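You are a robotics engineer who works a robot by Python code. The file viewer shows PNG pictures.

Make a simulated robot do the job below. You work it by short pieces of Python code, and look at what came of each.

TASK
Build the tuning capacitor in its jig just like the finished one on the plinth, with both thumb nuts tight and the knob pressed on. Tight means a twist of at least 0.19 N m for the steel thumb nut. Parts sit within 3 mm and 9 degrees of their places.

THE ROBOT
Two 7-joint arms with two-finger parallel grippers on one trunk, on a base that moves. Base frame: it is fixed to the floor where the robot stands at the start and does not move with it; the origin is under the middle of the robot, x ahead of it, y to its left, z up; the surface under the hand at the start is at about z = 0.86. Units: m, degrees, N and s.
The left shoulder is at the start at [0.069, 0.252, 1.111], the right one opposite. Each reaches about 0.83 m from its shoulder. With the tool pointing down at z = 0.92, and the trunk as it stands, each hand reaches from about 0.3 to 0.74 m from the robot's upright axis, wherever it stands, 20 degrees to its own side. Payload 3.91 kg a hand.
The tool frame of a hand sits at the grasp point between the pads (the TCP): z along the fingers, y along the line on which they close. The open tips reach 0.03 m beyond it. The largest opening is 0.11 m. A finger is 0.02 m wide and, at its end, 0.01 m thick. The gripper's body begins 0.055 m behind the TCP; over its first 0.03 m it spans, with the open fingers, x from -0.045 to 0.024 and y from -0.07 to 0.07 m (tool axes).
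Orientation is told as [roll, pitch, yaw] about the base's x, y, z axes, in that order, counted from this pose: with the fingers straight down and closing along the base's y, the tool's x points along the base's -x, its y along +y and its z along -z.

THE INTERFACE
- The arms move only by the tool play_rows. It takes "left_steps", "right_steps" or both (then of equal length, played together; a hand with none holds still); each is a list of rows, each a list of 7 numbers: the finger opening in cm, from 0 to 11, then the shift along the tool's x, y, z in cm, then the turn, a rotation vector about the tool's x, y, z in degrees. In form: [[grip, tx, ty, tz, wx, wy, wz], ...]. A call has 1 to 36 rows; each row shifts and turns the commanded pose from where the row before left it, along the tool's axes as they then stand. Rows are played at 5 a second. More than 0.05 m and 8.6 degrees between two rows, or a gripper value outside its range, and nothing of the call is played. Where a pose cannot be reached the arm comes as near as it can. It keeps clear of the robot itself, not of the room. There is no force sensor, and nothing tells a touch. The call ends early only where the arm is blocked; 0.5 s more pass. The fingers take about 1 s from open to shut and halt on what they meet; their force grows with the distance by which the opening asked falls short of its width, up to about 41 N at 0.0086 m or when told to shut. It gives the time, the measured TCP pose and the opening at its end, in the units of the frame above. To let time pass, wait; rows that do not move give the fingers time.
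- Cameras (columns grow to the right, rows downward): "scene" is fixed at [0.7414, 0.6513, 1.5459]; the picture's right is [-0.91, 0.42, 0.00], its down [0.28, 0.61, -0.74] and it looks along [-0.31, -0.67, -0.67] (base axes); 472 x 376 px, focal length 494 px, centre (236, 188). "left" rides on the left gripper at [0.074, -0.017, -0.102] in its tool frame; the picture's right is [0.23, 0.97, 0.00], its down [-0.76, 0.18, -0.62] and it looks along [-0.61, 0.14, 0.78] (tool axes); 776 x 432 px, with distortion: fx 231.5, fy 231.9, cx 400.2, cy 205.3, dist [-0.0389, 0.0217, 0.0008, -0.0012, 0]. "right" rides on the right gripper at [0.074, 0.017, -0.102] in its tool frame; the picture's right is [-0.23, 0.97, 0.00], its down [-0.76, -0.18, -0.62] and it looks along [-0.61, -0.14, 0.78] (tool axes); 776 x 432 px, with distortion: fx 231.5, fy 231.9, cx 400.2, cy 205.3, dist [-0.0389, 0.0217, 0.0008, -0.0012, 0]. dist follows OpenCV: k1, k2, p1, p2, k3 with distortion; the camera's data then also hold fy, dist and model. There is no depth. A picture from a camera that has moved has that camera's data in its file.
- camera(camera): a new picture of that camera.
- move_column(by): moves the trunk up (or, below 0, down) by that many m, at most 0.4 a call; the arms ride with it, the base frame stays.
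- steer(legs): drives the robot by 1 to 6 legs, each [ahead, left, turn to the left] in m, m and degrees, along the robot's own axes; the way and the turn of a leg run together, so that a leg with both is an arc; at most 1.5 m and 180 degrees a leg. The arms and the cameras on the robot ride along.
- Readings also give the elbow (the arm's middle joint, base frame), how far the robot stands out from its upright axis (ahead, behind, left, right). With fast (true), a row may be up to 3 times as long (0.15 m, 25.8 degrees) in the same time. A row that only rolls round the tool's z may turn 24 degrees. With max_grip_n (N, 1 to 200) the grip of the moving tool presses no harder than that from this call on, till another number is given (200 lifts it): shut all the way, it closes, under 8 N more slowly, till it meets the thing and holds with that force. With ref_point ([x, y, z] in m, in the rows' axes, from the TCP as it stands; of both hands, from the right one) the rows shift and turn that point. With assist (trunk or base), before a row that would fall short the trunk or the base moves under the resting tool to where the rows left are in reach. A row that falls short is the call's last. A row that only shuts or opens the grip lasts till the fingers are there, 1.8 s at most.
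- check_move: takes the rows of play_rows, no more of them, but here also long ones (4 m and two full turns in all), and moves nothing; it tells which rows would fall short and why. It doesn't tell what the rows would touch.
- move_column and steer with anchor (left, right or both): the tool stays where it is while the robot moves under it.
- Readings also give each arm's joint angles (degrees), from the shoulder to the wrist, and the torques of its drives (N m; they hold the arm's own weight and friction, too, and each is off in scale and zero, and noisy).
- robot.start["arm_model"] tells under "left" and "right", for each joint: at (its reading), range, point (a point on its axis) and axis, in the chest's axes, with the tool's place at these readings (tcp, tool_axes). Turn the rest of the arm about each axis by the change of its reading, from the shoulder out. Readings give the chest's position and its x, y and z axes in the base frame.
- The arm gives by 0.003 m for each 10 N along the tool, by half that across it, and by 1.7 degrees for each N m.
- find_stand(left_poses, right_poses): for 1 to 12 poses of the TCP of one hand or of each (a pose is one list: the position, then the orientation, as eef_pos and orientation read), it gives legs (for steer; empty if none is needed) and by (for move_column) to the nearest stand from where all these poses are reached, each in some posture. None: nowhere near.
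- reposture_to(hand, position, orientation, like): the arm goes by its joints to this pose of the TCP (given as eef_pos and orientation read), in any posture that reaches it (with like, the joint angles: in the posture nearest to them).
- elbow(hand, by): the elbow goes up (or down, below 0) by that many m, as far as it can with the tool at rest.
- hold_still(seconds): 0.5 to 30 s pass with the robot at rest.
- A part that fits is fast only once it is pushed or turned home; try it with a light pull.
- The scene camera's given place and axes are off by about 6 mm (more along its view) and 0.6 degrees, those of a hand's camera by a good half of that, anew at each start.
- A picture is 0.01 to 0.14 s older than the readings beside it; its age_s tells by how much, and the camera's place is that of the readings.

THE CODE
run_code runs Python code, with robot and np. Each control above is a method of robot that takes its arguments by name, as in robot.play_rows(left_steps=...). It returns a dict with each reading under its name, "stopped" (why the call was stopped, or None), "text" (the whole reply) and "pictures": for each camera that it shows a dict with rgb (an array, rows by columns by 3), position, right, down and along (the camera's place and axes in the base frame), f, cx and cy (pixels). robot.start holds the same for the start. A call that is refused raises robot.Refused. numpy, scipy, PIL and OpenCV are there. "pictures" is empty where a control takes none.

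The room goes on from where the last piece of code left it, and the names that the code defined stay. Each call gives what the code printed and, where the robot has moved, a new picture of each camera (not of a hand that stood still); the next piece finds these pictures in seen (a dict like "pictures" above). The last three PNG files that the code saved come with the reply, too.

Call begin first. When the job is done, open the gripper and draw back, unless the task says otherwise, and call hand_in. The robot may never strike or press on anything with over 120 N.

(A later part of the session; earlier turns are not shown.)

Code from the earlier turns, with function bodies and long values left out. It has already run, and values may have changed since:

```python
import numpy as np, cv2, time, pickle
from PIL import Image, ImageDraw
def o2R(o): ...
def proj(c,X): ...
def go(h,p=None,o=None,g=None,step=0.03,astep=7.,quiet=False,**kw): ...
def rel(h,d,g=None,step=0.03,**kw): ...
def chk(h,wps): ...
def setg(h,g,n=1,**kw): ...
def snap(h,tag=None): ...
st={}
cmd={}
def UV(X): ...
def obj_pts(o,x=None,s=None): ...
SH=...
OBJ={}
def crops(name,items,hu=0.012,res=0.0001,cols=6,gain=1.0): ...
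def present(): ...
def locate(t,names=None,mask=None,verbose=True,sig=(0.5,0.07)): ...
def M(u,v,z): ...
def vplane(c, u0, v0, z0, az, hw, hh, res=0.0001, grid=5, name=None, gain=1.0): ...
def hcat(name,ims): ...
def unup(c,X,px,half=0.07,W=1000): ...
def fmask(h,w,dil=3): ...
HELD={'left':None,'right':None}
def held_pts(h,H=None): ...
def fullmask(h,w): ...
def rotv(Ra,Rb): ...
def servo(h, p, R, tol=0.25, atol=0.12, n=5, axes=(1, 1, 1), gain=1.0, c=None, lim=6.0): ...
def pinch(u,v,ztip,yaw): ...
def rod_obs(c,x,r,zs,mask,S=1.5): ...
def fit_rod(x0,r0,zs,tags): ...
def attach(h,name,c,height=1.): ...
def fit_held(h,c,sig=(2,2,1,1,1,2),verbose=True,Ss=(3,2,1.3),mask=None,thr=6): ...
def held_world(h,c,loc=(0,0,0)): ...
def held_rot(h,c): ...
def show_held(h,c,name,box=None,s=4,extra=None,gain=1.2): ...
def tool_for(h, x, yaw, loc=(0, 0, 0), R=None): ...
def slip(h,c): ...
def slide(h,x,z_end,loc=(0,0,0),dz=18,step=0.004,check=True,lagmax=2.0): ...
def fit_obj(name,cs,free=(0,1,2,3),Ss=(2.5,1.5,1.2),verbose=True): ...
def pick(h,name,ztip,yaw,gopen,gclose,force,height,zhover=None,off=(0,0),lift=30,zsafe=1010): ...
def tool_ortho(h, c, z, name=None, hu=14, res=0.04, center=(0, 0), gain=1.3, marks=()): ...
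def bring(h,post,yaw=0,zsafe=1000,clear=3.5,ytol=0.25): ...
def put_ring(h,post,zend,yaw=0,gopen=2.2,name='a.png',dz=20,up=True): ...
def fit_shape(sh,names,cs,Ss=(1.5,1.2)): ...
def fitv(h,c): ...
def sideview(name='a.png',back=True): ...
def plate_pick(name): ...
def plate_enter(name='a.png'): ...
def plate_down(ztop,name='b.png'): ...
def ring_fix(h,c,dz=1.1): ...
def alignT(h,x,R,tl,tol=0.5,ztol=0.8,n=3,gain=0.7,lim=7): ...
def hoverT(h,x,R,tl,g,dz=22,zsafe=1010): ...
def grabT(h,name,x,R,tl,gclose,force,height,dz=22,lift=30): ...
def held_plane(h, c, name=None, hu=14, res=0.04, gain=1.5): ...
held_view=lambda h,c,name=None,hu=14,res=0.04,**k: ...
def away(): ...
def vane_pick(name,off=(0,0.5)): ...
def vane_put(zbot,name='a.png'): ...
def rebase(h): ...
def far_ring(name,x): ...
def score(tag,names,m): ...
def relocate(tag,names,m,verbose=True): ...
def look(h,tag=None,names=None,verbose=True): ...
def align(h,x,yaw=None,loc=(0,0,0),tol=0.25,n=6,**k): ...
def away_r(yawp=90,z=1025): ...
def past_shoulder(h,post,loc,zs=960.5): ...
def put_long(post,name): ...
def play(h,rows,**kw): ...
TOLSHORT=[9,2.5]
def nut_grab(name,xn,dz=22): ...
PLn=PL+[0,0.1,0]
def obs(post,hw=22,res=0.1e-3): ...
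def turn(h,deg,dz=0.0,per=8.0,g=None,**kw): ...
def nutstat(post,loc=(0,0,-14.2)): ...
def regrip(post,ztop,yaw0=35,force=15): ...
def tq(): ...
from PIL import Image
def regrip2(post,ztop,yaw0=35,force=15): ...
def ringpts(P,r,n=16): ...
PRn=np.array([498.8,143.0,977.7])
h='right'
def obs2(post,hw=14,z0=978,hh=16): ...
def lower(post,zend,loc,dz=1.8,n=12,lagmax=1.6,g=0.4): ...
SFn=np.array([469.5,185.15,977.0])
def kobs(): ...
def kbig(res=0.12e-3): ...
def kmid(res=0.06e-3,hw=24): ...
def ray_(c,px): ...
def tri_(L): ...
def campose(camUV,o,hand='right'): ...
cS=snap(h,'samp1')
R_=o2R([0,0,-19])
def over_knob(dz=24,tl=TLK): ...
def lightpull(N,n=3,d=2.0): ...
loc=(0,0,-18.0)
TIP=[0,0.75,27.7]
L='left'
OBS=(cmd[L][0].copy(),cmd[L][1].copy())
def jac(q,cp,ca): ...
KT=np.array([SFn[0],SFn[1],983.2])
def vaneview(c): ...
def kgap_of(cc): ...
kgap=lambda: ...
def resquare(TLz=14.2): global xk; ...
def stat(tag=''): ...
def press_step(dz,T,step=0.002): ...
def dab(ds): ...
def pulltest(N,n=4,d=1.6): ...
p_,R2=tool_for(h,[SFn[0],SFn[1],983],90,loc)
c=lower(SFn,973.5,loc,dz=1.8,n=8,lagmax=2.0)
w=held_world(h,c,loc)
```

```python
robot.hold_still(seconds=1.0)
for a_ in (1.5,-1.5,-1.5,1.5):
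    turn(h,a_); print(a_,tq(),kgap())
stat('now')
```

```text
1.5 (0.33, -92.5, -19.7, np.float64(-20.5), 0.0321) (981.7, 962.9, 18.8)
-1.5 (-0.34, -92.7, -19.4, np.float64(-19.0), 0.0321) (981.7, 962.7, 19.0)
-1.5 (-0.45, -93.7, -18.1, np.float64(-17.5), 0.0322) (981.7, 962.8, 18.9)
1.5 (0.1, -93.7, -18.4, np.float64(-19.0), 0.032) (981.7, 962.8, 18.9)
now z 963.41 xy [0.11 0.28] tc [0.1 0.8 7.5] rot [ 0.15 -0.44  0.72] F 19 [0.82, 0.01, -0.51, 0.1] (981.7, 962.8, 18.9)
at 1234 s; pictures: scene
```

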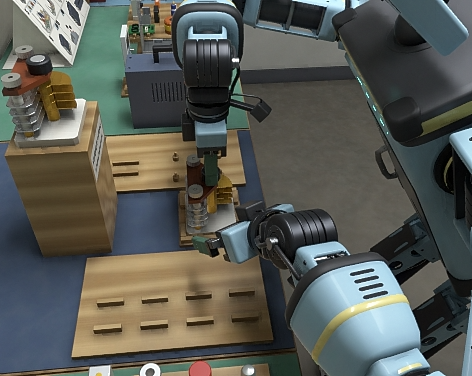

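```python
turn(h,-0.5); rel(h,M(0,0,6.0),step=0.003,quiet=True); stat('unloaded'); TOLSHORT[0]=9; TOLSHORT[1]=2.5
HELD[h]=None; setg(h,4.4,max_grip_n=40); rebase(h); print('open',kgap())
rel(h,M(0,0,26),step=0.006,quiet=True)
setg(h,0.0,max_grip_n=40)
go(h,M(SFn[0],SFn[1],990)-R_@np.array(TIP)/1000,R_,step=0.008,quiet=True)
c=alignT(h,[SFn[0],SFn[1],986.0],R_,TIP,tol=0.7,ztol=1.0,lim=10)
TOLSHORT[0]=45; TOLSHORT[1]=4
ims=[kobs()]
for dz in [4,4,5,5,4,3,2]:
    w,tc,F=press_step(dz,TIP)
    if tc[2]>23.5 or np.hypot(*(w[:2]-SFn[:2]))>3: break
ims.append(kobs()); robot.hold_still(seconds=6); ims.append(kobs()); w,tc,F=press_step(0.01,TIP); hcat('o.png',ims)
```

```text
unloaded z 963.42 xy [0.01 0.27] tc [0.1 0.8 1.5] rot [ 0.14 -0.34  0.18] F 5 [1.18, 0.42, 0.3, 0.15] (982.1, 962.9, 19.2)
right t=1235.7 [0.504  0.0217 0.9938] [0.2, 0.2, -18.3] w 0.0442 err mm [ 0.5  0.8 -0.7] deg [0.3 0.1 0.2]
open (982.8, 962.6, 20.2)
right t=1237.8 [0.5047 0.022  1.021 ] [0.3, 0.2, -18.4] w 0.0001 err mm [1.3 0.9 2. ] deg [-0.   0.1 -0.1]
  alignT p790 err [-1.28 -0.48 -5.36] ang [0.4  0.05 0.27]
  alignT p791 err [ 0.9   0.12 -1.17] ang [0.38 0.05 0.19]
  alignT p792 err [-0.08  0.2  -0.19] ang [0.37 0.01 0.18]
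p793 tip z 984.68 xy [ 0.23 -0.04] tc [0.4 0.3 3.3] F 8 7 [0.37, -0.17, -0.32, -0.12] [-0.3, -0.1, -19.2] (982.9, 962.8, 20.1)
p794 tip z 984.57 xy [ 0.21 -0.04] tc [0.3 0.3 7.1] F 16 15 [0.88, -0.12, -0.55, -0.08] [-0.1, -0.2, -19.3] (982.9, 962.9, 20.0)
p795 tip z 984.60 xy [0.32 0.01] tc [ 0.4  0.3 12.2] F 27 25 [1.46, 0.15, -0.61, -0.16] [0.0, -0.3, -19.3] (982.8, 962.5, 20.3)
p796 tip z 984.62 xy [ 0.24 -0.02] tc [ 0.3  0.2 17.2] F 38 34 [2.11, 0.2, -0.8, -0.13] [0.1, -0.4, -19.2] (982.7, 962.6, 20.1)
p797 tip z 984.69 xy [ 0.17 -0.01] tc [ 0.2  0.2 21.3] F 49 42 [3.05, 0.07, -1.07, -0.05] [0.1, -0.5, -19.2] (982.5, 962.4, 20.1)
p798 tip z 984.69 xy [ 0.25 -0.02] tc [ 0.3  0.2 24.3] F 54 48 [3.4, 0.1, -1.25, -0.06] [0.1, -0.5, -19.3] (982.3, 962.1, 20.2)
p799 tip z 984.69 xy [ 0.25 -0.01] tc [ 0.2  0.2 24.3] F 52 48 [3.56, 0.16, -1.0, -0.03] [0.2, -0.5, -19.4] (982.0, 962.0, 20.0)
at 1251 s; pictures: scene, right, o.png
```

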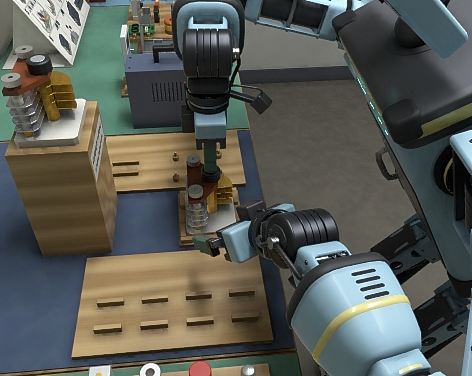

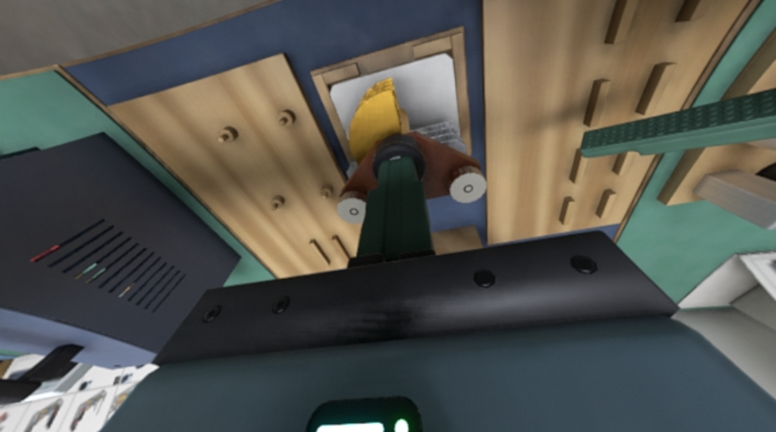

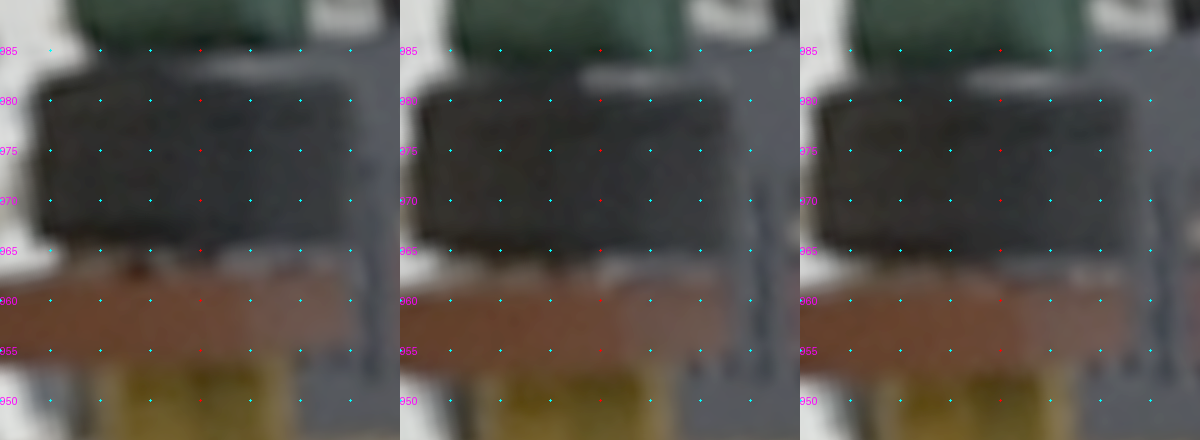

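```python
TQ0=np.array([17.0,0.3,6.95,0.0,0.0,-0.18,-0.12])
def wrench(n=4):
    T=[]; 
    for i in range(n):
        r=robot.hold_still(seconds=0.5); T.append(r['right_joint torques'])
    q=np.array(r['right_joint angles']); x,Jv,Jw=jac(q,r['chest position'],r['chest axes'])
    Jt=Jv+np.cross(Jw.T,np.array([0,0,-0.028])).T   # at the fingertip
    dt=np.mean(T,0)-TQ0; wgt=np.array([1/1.2,1/1.0,1/0.8,1/0.4,1/0.2,1/0.2,1/0.05])
    F=np.linalg.lstsq(Jt.T*wgt[:,None],dt*wgt,rcond=None)[0]
    return UV(F),(dt-Jt.T@F).round(2)
for it in range(5):
    F,res=wrench(2); print('F on knob (u,v,z)',F.round(1),'resid',res,kgap())
    if np.hypot(*F[:2])<1.5: break
    d=np.clip(-F[:2]/5.0,-1.5,1.5); rel(h,M(d[0],d[1],0),step=0.002,quiet=True)
w,tc,F=press_step(0.01,TIP)
```

```text
F on knob (u,v,z) [ -0.1   4.  -50.8] resid [-0.29 -0.06  0.2   0.07 -0.03  0.01  0.04] (982.0, 961.9, 20.1)
F on knob (u,v,z) [ -1.    2.4 -51. ] resid [-0.23  0.02  0.22  0.15 -0.05  0.01  0.03] (982.1, 961.9, 20.2)
F on knob (u,v,z) [ -1.1   0.2 -50.6] resid [-0.43  0.17  0.32  0.17 -0.06  0.01  0.03] (982.1, 962.0, 20.1)
p800 tip z 984.61 xy [ 0.06 -0.07] tc [-0.2  1.3 24.2] F 52 50 [3.56, 0.32, -0.12, -0.09] [0.4, -0.6, -19.3] (982.2, 961.9, 20.3)
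at 1255 s; pictures: scene
```

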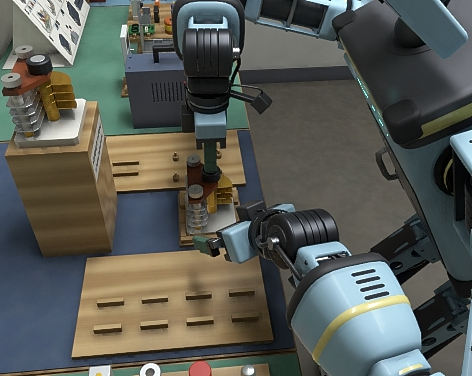

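```python
rel(h,M(0,-1.3,23.5),step=0.005,quiet=True); TOLSHORT[0]=9; TOLSHORT[1]=2.5
rel(h,M(0,0,16),step=0.006,quiet=True); rebase(h)
go(h,M(SFn[0],SFn[1]-0.75,1030),R_,g=4.4,step=0.01,quiet=True)
def pull_off():
    KT[2]=983.2
    c=over_knob(); print('before',kgap())
    setg(h,2.0,max_grip_n=20)
    c=look(h,verbose=False,names=['lb','rb','base']); pt,Rt=c['tool']; t_=Rt.T@(M(SFn[0],SFn[1],983.2)-pt)*1000; t_[1]=0.7; print('t',t_.round(2))
    HELD[h]=dict(name='K',kind='disc',sh='cap',R=np.array([[0,1,0],[1,0,0],[0,0,-1.]]),t=t_,h=18.0)
    for i in range(8):
        rel(h,M(0,0,0.9),step=0.002,quiet=True); k=kgap(); print('   pull',st['right_joint torques'][:3],k)
        if k[2]>20.9 or k[1]>964.2: break
    assert k[1]<964.2
    rel(h,M(0,0,19),step=0.004,quiet=True); look(h,verbose=False,names=['lb','rb','base'])
def enter(yaw=90,zend=968.5):
    p_,R2=tool_for(h,[SFn[0],SFn[1],983],yaw,loc); go(h,p_,R2,step=0.005,quiet=True)
    c=align(h,[SFn[0],SFn[1],980.5],yaw,loc,tol=0.3,ytol=1)
    return lower(SFn,zend,loc,dz=1.8,n=9,lagmax=2.0)
pull_off(); c=enter()
```

```text
alignT p802 err [-0.13  0.07  0.77] ang [-0.1   0.27  0.18]
   p803 [-0.49  0.1  -0.12]
   p804 [-0.5   0.09 -0.24]
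   p805 [-0.56 -1.04 -1.18]
   p806 [ 0.51 -0.26 -0.37]
   p807 [ 0.48 -0.5  -0.38]
   p808 [-0.46 -0.42  0.64]
   p809 [-0.37  0.6   0.71]
   p810 [ 0.47 -0.44 -0.16]
   p811 [-0.49 -0.39 -0.36]
   p812 [ 0.65  0.6  -0.19]
before (983.2, 962.9, 20.3)
right t=1266.0 [0.5037 0.0226 0.998 ] [0.2, -0.1, -19.2] w 0.0325 err mm [0.5 1.9 1.1] deg [ 0.2 -0.2 -0.2]
t [ 0.37  0.7  14.12]
   pull [17.06, 0.53, 7.11] (983.1, 963.0, 20.1)
   pull [18.57, 0.51, 7.88] (983.2, 963.0, 20.2)
   pull [19.92, 0.62, 8.59] (983.2, 963.1, 20.1)
   pull [20.63, 0.85, 9.81] (985.7, 963.1, 22.6)
  align p815 err [-0.48 -1.2  -3.55] ang [-0.1   0.17  0.2 ]
  align p816 err [-0.07 -0.32 -0.31] ang [-0.08  0.23  0.17]
  align p817 err [-0.05 -0.39 -0.44] ang [-0.07  0.24  0.17]
  align p818 err [-0.04  0.77  0.7 ] ang [-0.1   0.24  0.18]
  align p819 err [-0.17 -0.19 -0.16] ang [-0.09  0.26  0.23]
p820 z 979.69 xy [0.22 0.25] true-cmd [0.6 1.  1. ] tq [16.87, 0.13, 6.76, 0.1, -0.13, -0.23, -0.1]
p821 z 977.40 xy [ 0.11 -0.75] true-cmd [0.6 0.1 0.5] tq [17.33, 0.65, 6.94, 0.16, -0.09, -0.16, -0.12]
p822 z 976.02 xy [ 0.21 -0.59] true-cmd [0.8 0.  0.9] tq [17.07, 0.77, 6.65, -0.08, -0.1, -0.2, -0.1]
p823 z 973.74 xy [0.2  0.24] true-cmd [0.9 0.6 0.4] tq [17.58, -0.05, 6.68, 0.06, -0.01, -0.19, -0.1]
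p824 z 971.90 xy [0.17 0.3 ] true-cmd [0.9 0.7 0.4] tq [17.11, 0.91, 6.77, 0.2, -0.08, -0.18, -0.12]
p825 z 969.77 xy [-0.06 -0.34] true-cmd [0.7 0.2 0.1] tq [16.99, 1.06, 6.74, 0.06, -0.14, 0.09, -0.15]
p826 z 968.46 xy [-0.07 -0.31] true-cmd [0.7 0.1 0.6] tq [17.15, 0.12, 6.56, -0.3, -0.11, -0.04, -0.09]
at 1275 s; pictures: scene, right
```

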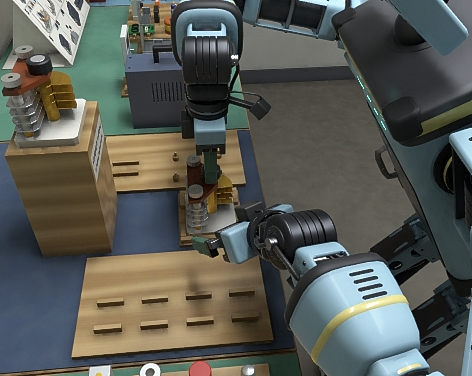

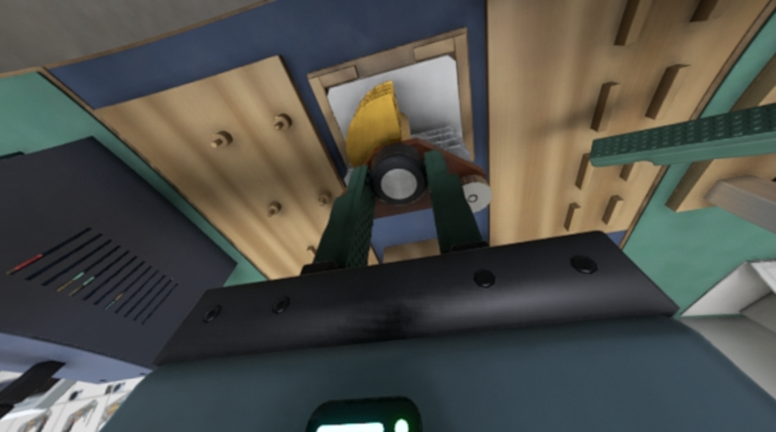

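```python
setg(h,2.6,max_grip_n=1.5); robot.hold_still(seconds=0.8); print(kgap())
for i in range(8):
    rel(h,M(0,0,-0.8),step=0.002,quiet=True)
    c=look(h,verbose=False,names=['lb','rb','base']); w=held_world(h,c,loc); tc=UV(c['tool'][0]-cmd[h][0])*1000
    print('down z %.2f'%w[2],tc.round(1),st['right_joint torques'],st['right_grip_width'],kgap())
    if w[2]<963.6: break
for i in range(6):
    rel(h,M(0,0,1.2),step=0.002,quiet=True); k=kgap()
    c=look(h,verbose=False,names=['lb','rb','base']); w=held_world(h,c,loc); tc=UV(c['tool'][0]-cmd[h][0])*1000
    print('up z %.2f'%w[2],tc.round(1),st['right_joint torques'],st['right_grip_width'],k)
    if k[2]>21.2: break
kobs().save('o.png')
```

```text
right t=1275.6 [0.5047 0.0213 1.0004] [0.1, -0.1, -18.7] w 0.0329 err mm [1.4 0.1 0.4] deg [ 0.1 -0.1  0.3]
(985.7, 963.3, 22.4)
down z 967.45 [0.9 0.2 0.4] [17.17, 0.74, 6.88, 0.37, -0.1, -0.18, -0.1] 0.0328 (985.3, 963.1, 22.2)
down z 966.21 [ 0.8  0.2 -0.1] [17.19, 0.89, 6.68, 0.25, -0.13, -0.21, -0.11] 0.0328 (984.1, 963.0, 21.1)
down z 966.26 [0.8 0.2 0.8] [17.44, 0.97, 6.87, 0.23, -0.06, -0.12, -0.09] 0.0328 (984.1, 963.1, 21.0)
down z 965.12 [0.8 0.1 0.4] [17.17, 0.6, 6.81, 0.21, -0.13, -0.2, -0.1] 0.0328 (983.1, 963.0, 20.1)
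down z 964.79 [0.7 0.3 0.9] [16.15, 0.06, 5.69, -0.05, 0.12, 0.01, -0.15] 0.0328 (982.6, 962.9, 19.7)
down z 965.09 [0.8 0.3 2. ] [14.86, -0.69, 5.38, -0.06, -0.14, -0.19, -0.12] 0.0328 (983.0, 963.0, 20.0)
down z 964.01 [0.8 0.4 1.7] [15.3, 0.3, 5.74, 0.4, 0.04, -0.26, -0.11] 0.0331 (983.1, 962.9, 20.2)
down z 964.10 [0.9 0.4 2.6] [15.11, 0.31, 4.96, 0.42, -0.04, -0.27, -0.13] 0.0335 (983.0, 963.0, 20.0)
up z 963.75 [0.9 0.4 1.1] [15.74, -0.27, 5.7, -0.07, 0.05, -0.15, -0.13] 0.0333 (983.1, 962.9, 20.2)
up z 963.79 [ 0.9  0.4 -0.1] [17.57, 0.39, 6.71, 0.05, 0.1, 0.03, -0.14] 0.0333 (983.1, 963.0, 20.1)
up z 963.82 [ 0.9  0.4 -1.3] [18.88, -0.15, 7.93, -0.33, 0.04, 0.06, -0.13] 0.0333 (983.1, 962.9, 20.2)
up z 963.80 [ 1.   0.4 -2.5] [19.73, 0.02, 8.61, -0.4, 0.04, 0.08, -0.15] 0.0333 (983.2, 962.9, 20.3)
up z 966.45 [ 1.2  0.5 -1. ] [19.48, -0.14, 8.4, -0.67, -0.08, -0.04, -0.14] 0.0333 (983.1, 963.0, 20.1)
up z 966.99 [ 1.2  0.3 -1.7] [19.52, 0.03, 8.57, -0.66, -0.07, -0.08, -0.17] 0.0337 (983.2, 963.0, 20.2)
at 1284 s; pictures: scene, o.png
```

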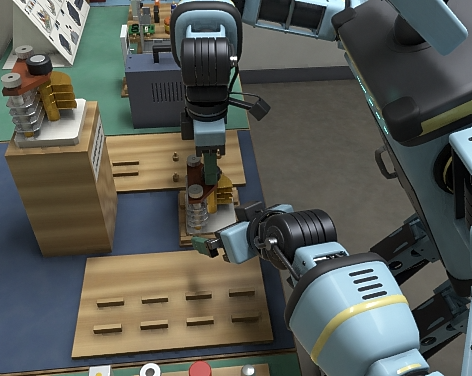

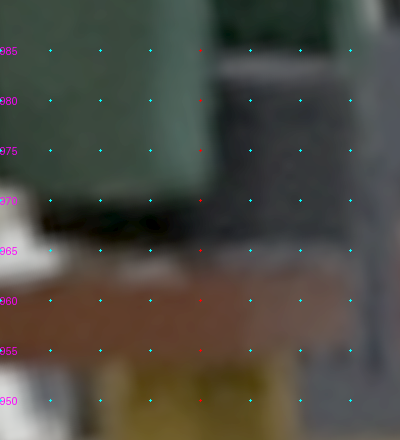

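```python
def refit(yaw,push=11):
    c=enter(yaw,zend=968.3)
    tc0=(UV(c['tool'][0]-cmd[h][0])*1000)[2]
    for i in range(8):
        rel(h,M(0,0,-0.9),step=0.002,quiet=True)
        c=look(h,verbose=False,names=['lb','rb','base']); tc=UV(c['tool'][0]-cmd[h][0])*1000
        if tc[2]-tc0>1.6: break
    z_c=held_world(h,c,loc)[2]
    TOLSHORT[0]=30; TOLSHORT[1]=5; setg(h,0.0,max_grip_n=60)
    rel(h,M(0,0,-push),step=0.003,quiet=True); robot.hold_still(seconds=0.6); w,tc=stat('pushed (contact at %.2f)'%z_c)
    rel(h,M(0,0,tc[2]-tc0-1.2),step=0.004,quiet=True); TOLSHORT[0]=9; TOLSHORT[1]=2.5
    HELD[h]=None; setg(h,4.4,max_grip_n=40); rebase(h)
    pcur=cmd[h][0].copy(); go(h,pcur+M(0,0,22),cmd[h][1],step=0.008,quiet=True); go(h,M(SFn[0],SFn[1]-0.75,1021),R_,quiet=True)
setg(h,4.4,max_grip_n=40); rebase(h); rel(h,M(0,0,20),step=0.008,quiet=True)
for yaw in (105,):
    pull_off(); refit(yaw)
pull_off(); refit(90-67)
c=over_knob(); print('after',kgap()); kobs().save('o.png')
```

```text
right t=1284.5 [0.5056 0.0213 1.0013] [0.0, 0.2, -18.9] w 0.0446 err mm [2.3 0.1 0.5] deg [0.1 0.2 0.1]
  alignT p842 err [0.22 0.57 0.65] ang [ 0.02 -0.17  0.24]
   p843 [0.95 1.54 0.03]
   p844 [ 0.82  0.1  -0.13]
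   p845 [-0.03  0.16  0.02]
before (983.1, 963.0, 20.1)
right t=1289.3 [0.5036 0.0228 0.9982] [0.0, 0.3, -19.3] w 0.0324 err mm [-1.7  0.7  0.4] deg [ 0.1  0.3 -0.3]
t [ 0.04  0.7  14.14]
   pull [19.03, 0.28, 8.04] (983.3, 963.2, 20.1)
   pull [20.21, 0.49, 8.62] (983.2, 962.9, 20.3)
   pull [20.9, 1.1, 9.69] (983.2, 963.0, 20.2)
   pull [18.01, -0.37, 7.33] (985.7, 963.3, 22.4)
  align p848 err [ 0.95  0.72 -1.87] ang [0.22 0.25 0.06]
  align p849 err [-0.24  0.8  -1.13] ang [0.14 0.09 0.17]
  align p850 err [ 0.44 -0.23 -0.92] ang [0.14 0.1  0.21]
  align p851 err [ 0.51 -0.32  0.11] ang [0.14 0.09 0.2 ]
  align p852 err [-0.53 -0.2   0.11] ang [0.11 0.1  0.19]
  align p852 err [-0.53 -0.2   0.11] ang [0.11 0.1  0.19]
  align p853 err [-0.67 -0.22 -0.6 ] ang [0.12 0.09 0.19]
  align p854 err [-0.66 -0.22 -0.69] ang [0.13 0.09 0.19]
  align p855 err [0.63 0.59 0.28] ang [0.15 0.11 0.16]
  align p856 err [0.48 0.66 0.35] ang [0.13 0.09 0.19]
  align p857 err [ 0.39 -0.23  0.44] ang [0.14 0.11 0.2 ]
p858 z 978.53 xy [-0.35  0.36] true-cmd [-1.4 -0.5  0.3] tq [16.82, 0.54, 6.8, 0.21, -0.12, -0.16, -0.09]
p859 z 976.83 xy [0.16 0.47] true-cmd [-1.  -0.2  0.4] tq [16.95, 0.7, 7.0, 0.37, -0.13, -0.19, -0.11]
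p860 z 974.62 xy [-0.02 -0.68] true-cmd [-1.1 -1.2 -0.1] tq [17.22, 0.66, 6.96, 0.16, -0.06, -0.15, -0.12]
p861 z 972.53 xy [0.31 0.08] true-cmd [-0.7 -0.7 -0.3] tq [17.18, 1.52, 7.14, -0.59, -0.35, 0.0, -0.14]
p862 z 971.09 xy [0.31 0.01] true-cmd [-0.7 -0.7  0. ] tq [16.8, 0.43, 6.77, 0.23, -0.25, -0.26, -0.08]
p863 z 969.94 xy [0.28 0.13] true-cmd [-0.6 -0.6  0.7] tq [17.17, 0.42, 6.91, 0.29, -0.18, -0.23, -0.09]
p864 z 967.33 xy [0.26 0.21] true-cmd [-0.5 -0.5 -0.1] tq [17.03, 0.66, 6.99, 0.12, -0.1, -0.15, -0.11]
right t=1304.8 [0.5046 0.0218 0.9978] [-0.2, -0.1, -4.2] w 0.0321 err mm [-0.5 -0.2  2.7] deg [-0.2 -0.1 -0.2]
pushed (contact at 965.66) z 965.21 xy [0.24 0.25] tc [-0.7 -0.6 13.2] rot [ 0.01 -0.47 -0.07] F 29 [1.08, -0.25, -0.76, -0.1] (982.6, 962.6, 20.0)
right t=1308.3 [0.5046 0.0216 0.9978] [0.2, 0.1, -4.1] w 0.044 err mm [-0.5 -0.4  1.5] deg [ 0.2  0.1 -0.1]
  alignT p872 err [-0.06 -0.58  0.93] ang [0.23 0.31 0.17]
   p873 [0.35 0.1  0.7 ]
before (983.1, 963.0, 20.1)
right t=1312.9 [0.5029 0.022  0.9985] [-0.1, -0.3, -19.2] w 0.033 err mm [-1.1  0.5  0.5] deg [-0.2 -0.3 -0.2]
t [-0.39  0.7  13.62]
   pull [18.29, 0.27, 8.02] (983.1, 962.8, 20.3)
   pull [19.9, 0.23, 8.55] (983.2, 963.0, 20.2)
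   pull [20.97, 0.71, 9.77] (983.2, 963.1, 20.1)
   pull [17.2, 0.26, 6.62] (985.7, 963.3, 22.4)
  align p876 err [-0.5   0.47 -0.74] ang [0.34 0.07 0.41]
  align p877 err [ 1.31 -0.4  -0.26] ang [0.42 0.09 0.2 ]
  align p878 err [-0.    0.12  1.03] ang [ 0.38 -0.01  0.21]
  align p879 err [-0.08  0.22 -0.78] ang [0.4  0.08 0.24]
  align p880 err [-0.07  0.21 -0.86] ang [0.41 0.08 0.24]
p881 z 979.65 xy [ 0.2  -0.13] true-cmd [-0.4 -0.3 -1. ] tq [17.05, 0.47, 6.88, -0.33, -0.12, -0.18, -0.13]
p882 z 976.85 xy [ 0.   -0.13] true-cmd [-0.5 -0.3 -2. ] tq [17.04, 0.6, 7.07, -0.35, -0.14, -0.2, -0.13]
p883 z 976.01 xy [0.03 0.02] true-cmd [-0.5 -0.2 -1.1] tq [17.0, 0.81, 6.83, -0.13, -0.12, -0.22, -0.13]
p884 z 974.51 xy [-0.12 -0.05] true-cmd [-0.6 -0.3 -0.8] tq [17.18, 0.78, 6.66, -0.36, -0.08, -0.2, -0.08]
p885 z 974.39 xy [ 0.04 -0.17] true-cmd [-0.6 -0.4  0.9] tq [15.1, -0.98, 5.78, -0.47, -0.17, -0.73, -0.08]
contact
right t=1329.1 [0.5029 0.0229 0.9976] [0.1, -0.4, -86.3] w 0.0328 err mm [-1.2  0.  -0.3] deg [-0.4 -0.1 -0.3]
pushed (contact at 965.75) z 964.88 xy [ 0.56 -0.55] tc [-0.1 -0.9  9.6] rot [-0.42 -0.2  -0.3 ] F 25 [1.54, -0.24, -1.39, -0.05] (985.7, 962.7, 23.0)
right t=1332.5 [0.5022 0.0234 0.994 ] [0.2, -0.5, -86.4] w 0.0436 err mm [-1.9  0.5 -0.4] deg [-0.5 -0.2 -0.4]
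  alignT p896 err [-0.41  0.19  0.87] ang [-0.17  0.11 -0.01]
   p897 [-0.39  0.54  0.64]
   p898 [-0.42  0.53  0.61]
   p899 [ 0.6  -0.66 -0.48]
   p900 [-0.33  0.37 -0.53]
   p901 [-0.36  0.36 -0.43]
   p902 [-0.48 -0.45  0.57]
   p903 [ 0.47 -0.71 -0.28]
   p904 [-0.23  0.37 -0.37]
   p905 [-0.44  0.49  0.63]
   p906 [-0.41  0.51  0.66]
after (983.1, 963.0, 20.1)
at 1343 s; pictures: scene, right, o.png
```

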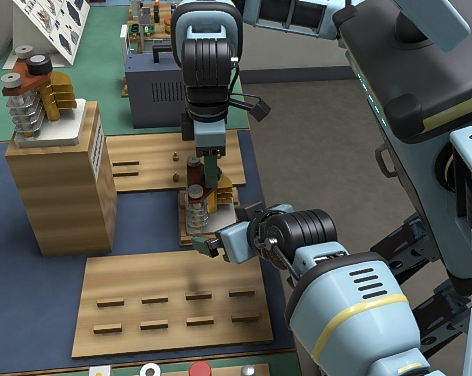

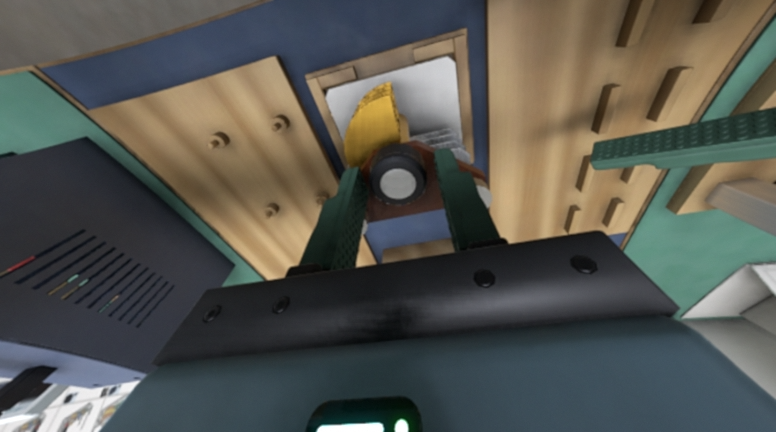

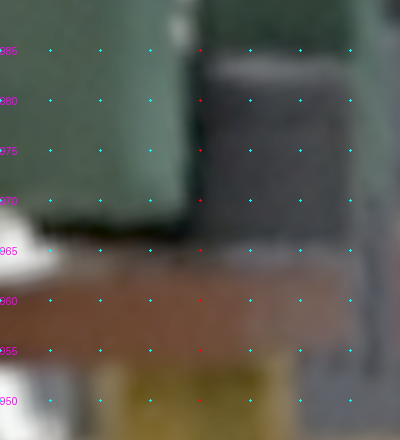

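```python
rel(h,M(0,0,25),step=0.008,quiet=True)
cam=UV(np.array(cS['position']))*1000; print(cam)
def plane_img(c,u0,v0,z0,hw,hh,res=0.1):
    vs=np.arange(hw,-hw,-res); zs=np.arange(hh,-hh,-res); gv,gz=np.meshgrid(vs,zs)
    Q=M(u0,v0,z0)+gv[...,None]*M(0,1,0)+gz[...,None]*M(0,0,1)
    uv=proj(c,Q.reshape(-1,3)).reshape(gv.shape+(2,)).astype(np.float32)
    return cv2.remap(c['rgb'],uv[...,0],uv[...,1],cv2.INTER_CUBIC),v0+vs,z0+zs
im,vs,zs=plane_img(cS,731,186,1150,70,68)
g=im.astype(float).mean(2)
def edges1d(pr,ax,lo,hi,k=2):
    d=np.abs(np.gradient(cv2.GaussianBlur(pr[None].astype(np.float32),(0,0),2)[0])); s=np.where((ax>=lo)&(ax<=hi))[0]; i=s[np.argmax(d[s])]
    return float(ax[i])
for z0,z1,nm_ in [(1195,1200,'nut'),(1168,1176,'long spacer')]:
    pr=g[(zs>z0)&(zs<z1)].mean(0); d=np.abs(np.gradient(cv2.GaussianBlur(pr[None].astype(np.float32),(0,0),2)[0]))
    from scipy.signal import find_peaks
    pk,_=find_peaks(d,height=0.9,distance=15); print(nm_,vs[pk].round(1),d[pk].round(1))
I=Image.fromarray(im); d=ImageDraw.Draw(I)
for z in range(1085,1218,5):
    y=(1218-z)*10; d.text((0,y-5),str(z),fill=(255,0,255))
    for x in range(40,1400,20): d.point((x,y),fill=(255,0,0)); d.point((x+1,y),fill=(255,0,0))
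I.save('o.png')
print(SH['base'] if 'base' in SH else None)
```

```text
[ 498.8167  201.3697 1189.1   ]
nut [240.6 231.9 230.  228.4 226.7 225.1 223.1 215.9 202.5 164.4 156.6 147.5 145.6 143.7 140.5 138.5 131.3] [3.7 2.  1.6 0.9 1.3 1.6 2.6 4.5 6.5 6.2 3.7 2.1 1.2 1.4 1.2 1.4 3.6]
long spacer [234.5 221.9 193.7 173.3 150.3 143.9 137.6] [4.1 6.2 5.2 4.8 5.6 1.1 3.5]
[45.7006 55.6385  5.6938]
at 1344 s; pictures: scene, right, o.png
```

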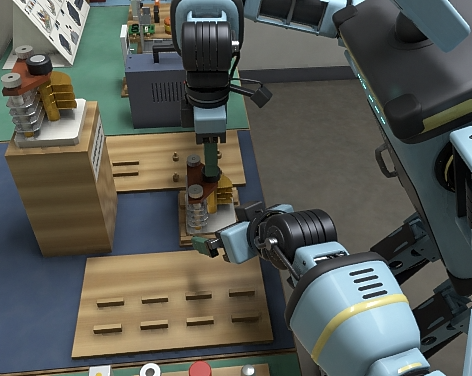

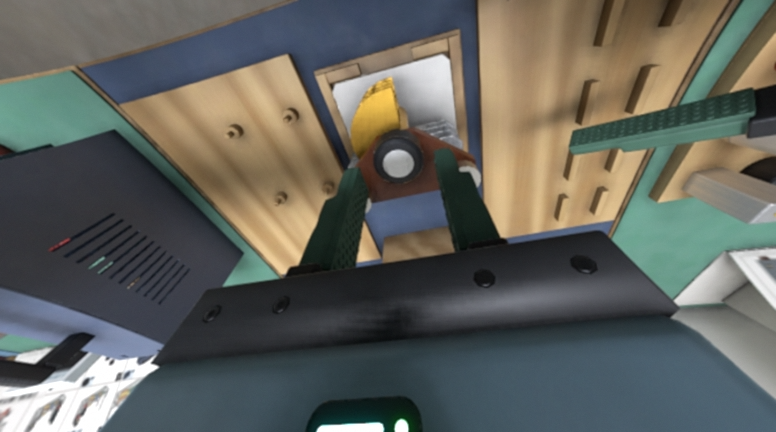

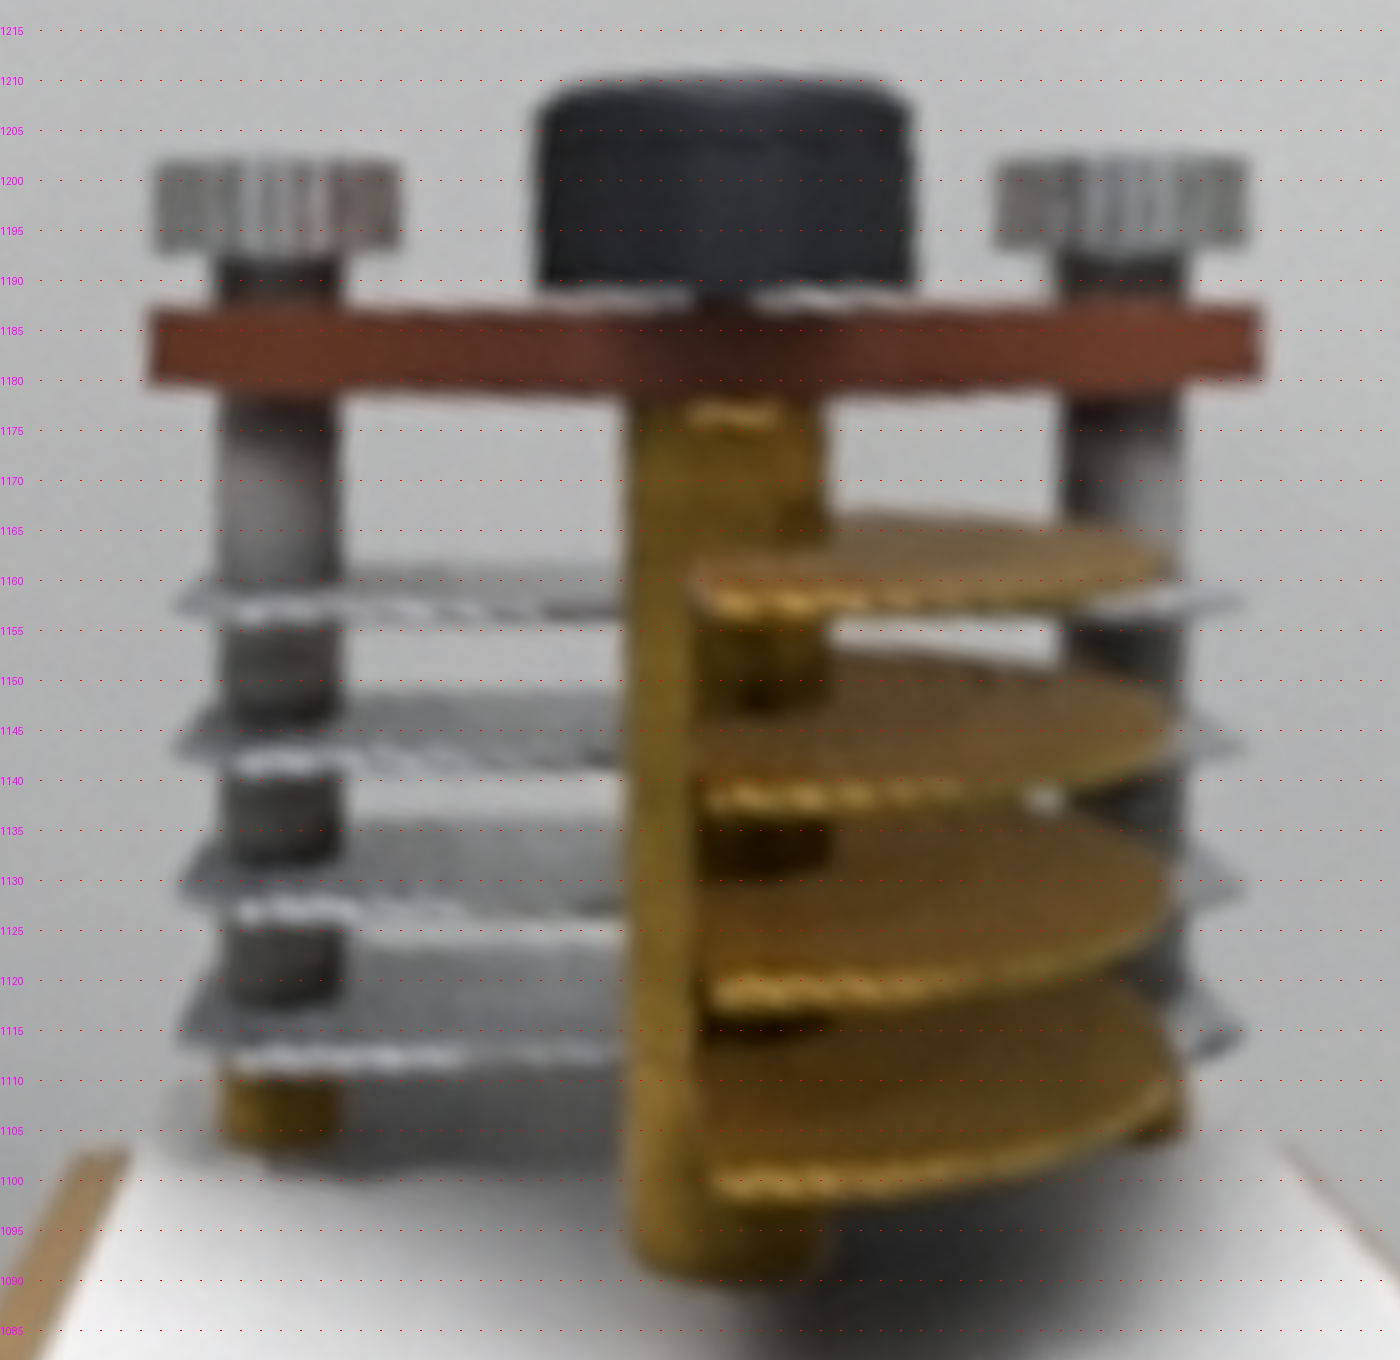

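```python
print(OBJ['Ej'],OBJ['A4'],OBJ['NB'],OBJ['K'],OBJ['rb'],OBJ['lb'])
print({k:np.round(v,2) for k,v in SH.items()})
cs=[]
OBJ['K']['gone']=True
nm=['lb','rb','base']
for (u,v,z,y) in [(500,185,1030,-19),(520,185,1045,-19),(470,215,1030,-109),(470,250,1030,-109),(480,160,1030,40),(490,130,1030,40)]:
    go(h,M(u,v,z),y,g=9.0,quiet=True); cs.append(look(h,names=nm))
    if y==-109 and v==250: go(h,M(480,200,1035),-30,quiet=True)
```

```text
{'kind': 'end', 'sh': 'end', 'x': array([498.3012, 185.5685, 963.5   ,   0.593 ]), 'gone': True} {'kind': 'plate', 'sh': 'plate', 'x': array([498.8851, 185.9893, 935.0945,  -0.0379]), 'gone': True} {'kind': 'nut', 'sh': 'nutB', 'x': array([552.96 , -62.8  , 884.7  ,  -0.025]), 'gone': True} {'kind': 'disc', 'sh': 'cap', 'x': array([639.894 , -54.3308, 888.3   ,   0.3799]), 'gone': True} {'kind': 'board', 'sh': 'rb', 'x': array([545.1148,   4.773 , 870.5325,   0.2086])} {'kind': 'board', 'sh': 'lb', 'x': array([543.6996, 365.3741, 869.1319,   0.2713])}
{'lb': array([150.24,  95.12]), 'rb': array([149.83,  94.91]), 'base': array([45.7 , 55.64,  5.69]), 'plate': array([18.23, 51.33,  7.29, 42.11,  2.82]), 'vane': array([38.03,  3.27]), 'ring': array([6.35, 3.26]), 'lring': array([6.58, 2.98]), 'nutA': array([12.44,  2.9 ]), 'nutB': array([12.37,  2.68]), 'cap': array([10.3]), 'end': array([12.73, 54.  ,  8.08, 41.61, 13.17, 42.12,  3.2 , 28.95,  3.2 ]), 'col': array([6.8]), 'colS': array([9.5]), 'tip': array([2.3]), 'vane2': array([38.03,  4.62,  1.35, 12.87,  3.2 ]), 'vane3': array([38.  ,  3.7 ,  0.  , 12.6 ,  3.25]), 'ring2': array([6.3, 3.6])}
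p907 tool UV [ 499.24  184.7  1030.19] o [  0.17  -0.03 -19.07] true-cmd [-0.76 -0.3   0.19] dp [ 0.29 -1.05 -1.06 -0.02 -0.05  0.01] sd [0.14 0.13 0.09]
p908 tool UV [ 520.91  184.23 1044.06] o [  0.23   0.08 -19.07] true-cmd [ 0.91 -0.77 -0.94] dp [-0.41 -1.   -0.25 -0.08 -0.04 -0.  ] sd [0.17 0.15 0.09]
p909 tool UV [ 470.21  215.33 1028.52] o [   0.05    0.08 -108.69] true-cmd [ 0.21  0.33 -1.48] dp [0.02 0.3  0.03 0.02 0.01 0.02] sd [0.22 0.17 0.27]
p910 tool UV [ 469.76  249.76 1028.07] o [  -0.01    0.13 -108.52] true-cmd [-0.24 -0.24 -1.93] dp [ 0.53  0.48 -0.31  0.02  0.   -0.02] sd [0.23 0.19 0.29]
p911 tool UV [ 481.16  158.68 1028.65] o [ 0.34 -0.15 39.97] true-cmd [ 1.16 -1.32 -1.35] dp [ 0.34 -0.18 -0.79  0.08  0.05 -0.05] sd [0.18 0.26 0.22]
p912 tool UV [ 492.03  129.27 1028.84] o [ 0.36 -0.15 40.07] true-cmd [ 2.03 -0.73 -1.16] dp [ 0.01 -0.26 -0.43  0.02  0.07 -0.06] sd [0.19 0.18 0.22]
at 1355 s; pictures: scene, right
```

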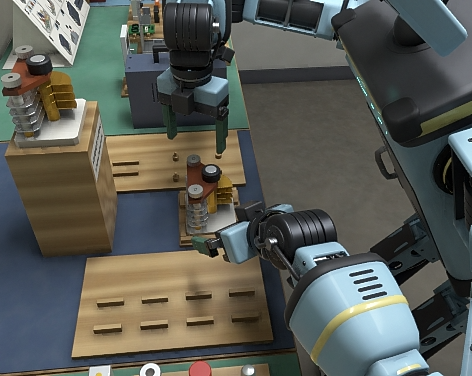

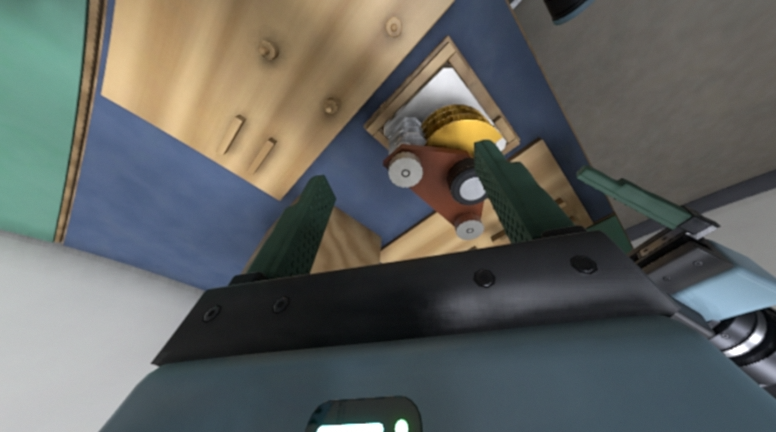

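```python
OBJ['Kj']=dict(kind='disc',sh='cap',x=np.array([SFn[0],SFn[1],983.6,0.]),gone=True)
OBJ['NL']=dict(kind='nut',sh='nutA',x=np.array([PLn[0],PLn[1],976.8,0.]),gone=True)
OBJ['NR']=dict(kind='nut',sh='nutA',x=np.array([PRn[0],PRn[1],976.8,0.]),gone=True)
for n in ('Kj','NL','NR'):
    fit_obj(n,cs,free=(0,1,2),Ss=(2.0,1.5,1.2))
keepE=OBJ['Ej']['x'].copy(); OBJ['Ej']['x'][2]=962.8; OBJ['Ej']['x'][3]=0
fit_obj('Ej',cs,free=(0,1,2,3),Ss=(2.0,1.5,1.2))
keep=OBJ['base']['x'].copy(); fit_obj('base',cs,free=(0,1,2,3)); zb=OBJ['base']['x'][2]; OBJ['base']['x']=keep
print({n:round(OBJ[n]['x'][2]-zb,2) for n in ('Kj','NL','NR','Ej')})
ims=[]
for c in (cs[1],cs[3],cs[4]):
    P_=proj(c,M(485,185,972)[None])[0]; x0,y0=int(P_[0]),int(P_[1])
    pts=np.vstack([proj(c,obj_pts(OBJ[n])[0]) for n in ('Kj','NL','NR','Ej')])
    box=(x0-80,y0-65,x0+80,y0+65); im=Image.fromarray(c['rgb']).crop(box).resize((640,520),Image.BICUBIC); d=ImageDraw.Draw(im)
    for q_ in pts: d.point(((q_[0]-box[0]+0.5)*4,(q_[1]-box[1]+0.5)*4),fill=(0,255,0)); d.point(((q_[0]-box[0]+0.5)*4+1,(q_[1]-box[1]+0.5)*4),fill=(0,255,0))
    ims.append(im)
hcat('o.png',ims)
```

```text
Kj fit [469.26 185.08 984.23   0.  ] moved [-0.24 -0.07  0.63  0.  ] n 93 med 0.3
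NL fit [497.97 227.27 977.16   0.  ] moved [-0.38  0.02  0.36  0.  ] n 101 med 0.23
NR fit [498.24 143.35 977.54   0.  ] moved [-0.56  0.35  0.74  0.  ] n 92 med 0.21
Ej fit [498.81 185.74 962.96   0.5 ] moved [0.51 0.17 0.16 0.5 ] n 108 med 0.13
base fit [473.04 184.88 882.19   0.16] moved [-0.2   0.17 -0.45  0.42] n 138 med 0.13
{'Kj': np.float64(102.04), 'NL': np.float64(94.97), 'NR': np.float64(95.35), 'Ej': np.float64(80.77)}
at 1355 s; pictures: o.png
```

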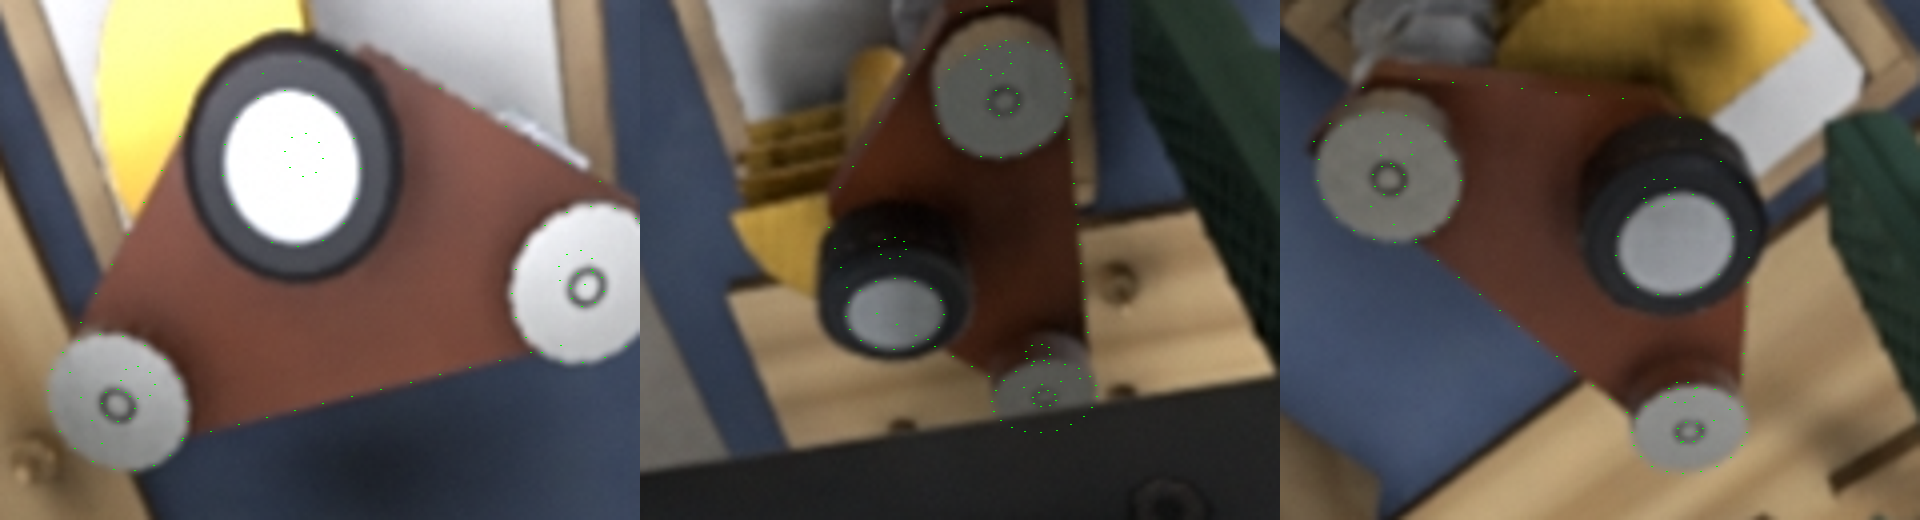

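```python
go(L,M(445,325,1000),OBS[1],quiet=True); go(L,M(440,400,1040),[0,-30,-70],quiet=True); go(L,M(430,440,1090),-19)
go(h,M(450,185,1060),-19,g=11.0,quiet=True)
for pit,camu in ((-52,270),(-45,280),(-41,290),(-36,300)):
    p,R=campose((camu,197,965),[0,pit,-19]); 
    print(pit,(UV(p)*1000).round(0),(UV(p+R@np.array([0,0,0.03]))*1000).round(0), chk(h,[(p+M(10,0,110),o2R([0,pit/2,-19])),(p+M(0,0,70),R),(p,R)])['text'][:120])
```

```text
left t=1360.4 [0.5485 0.2766 1.0908] [0.0, 0.0, -18.7] w 0.1102 err mm [-1.3  0.6  0.8] deg [0.  0.  0.3]
right hand would fall short: row 2, 3 (row 2: the arm would meet the robot's body; short by 0.019 m and 11.0 degrees; another posture of the arm reaches the last pose; with assist the robot looks for a place from which the rows are in reach)
-52 [396. 180. 961.] [420. 180. 942.] right hand would fall short: row 2, 3 (row 2: the arm would meet the robot's body; short by 0.019 m and 11.0 degrees; an
every row is in reach
-45 [404. 180. 945.] [426. 180. 924.] every row is in reach
every row is in reach
-41 [413. 180. 937.] [432. 180. 914.] every row is in reach
every row is in reach
-36 [420. 180. 926.] [437. 180. 902.] every row is in reach
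at 1363 s; pictures: scene, right, left
```

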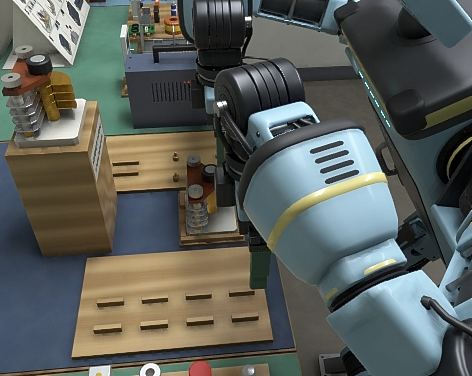

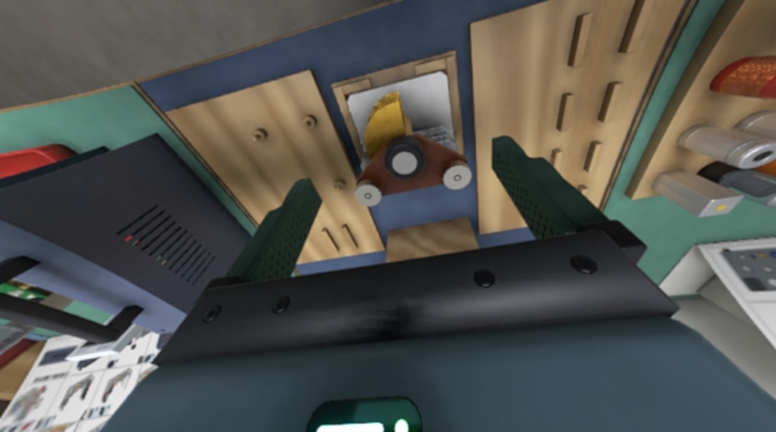

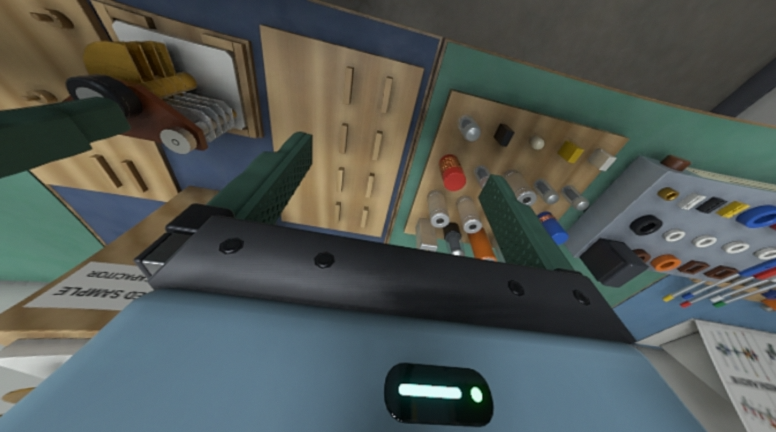

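```python
p,R=campose((280,198,965.5),[0,-45,-19])
go(h,p+M(10,0,110),[0,-22,-19],step=0.015,quiet=True); go(h,p+M(0,0,70),R,step=0.012,quiet=True); go(h,p,R,step=0.008)
robot.hold_still(seconds=0.5)
cF=snap(h,'front'); camF=UV(np.array(cF['position']))*1000; print(camF)
im,vs,zs=plane_img(cF,498.3,185,926,70,68); g=im.astype(float).mean(2)
for z0,z1,nm_ in [(970,976,'nut'),(944,951,'long spacer')]:
    pr=g[(zs>z0)&(zs<z1)].mean(0); d=np.abs(np.gradient(cv2.GaussianBlur(pr[None].astype(np.float32),(0,0),2)[0]))
    pk,_=find_peaks(d,height=0.7,distance=15); print(nm_,vs[pk].round(1),d[pk].round(1))
I=Image.fromarray((255*(im/255.)**0.75).astype(np.uint8)); d=ImageDraw.Draw(I)
for z in range(860,994,5):
    y=(994-z)*10; d.text((0,y-5),str(z),fill=(255,0,255))
    for x in range(40,1400,20): d.point((x,y),fill=(255,0,0)); d.point((x+1,y),fill=(255,0,0))
I.save('o.png')
```

```text
right t=1367.2 [0.4424 0.0384 0.9443] [0.4, -44.8, -19.1] w 0.1097 err mm [ 1.1 -1.1 -1.4] deg [0.3 0.1 0.2]
[282.4685 198.7933 964.2   ]
nut [241.2 232.  223.1 202.1 161.8 145.9 143.8 139.8 128. ] [2.9 0.8 1.  2.7 2.5 0.7 0.8 0.9 3.3]
long spacer [234.5 221.6 192.8 186.  171.2 149.9 147.4 134.5] [3.3 2.4 1.1 1.3 2.4 2.6 4.9 4.3]
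at 1368 s; pictures: scene, right, o.png
```

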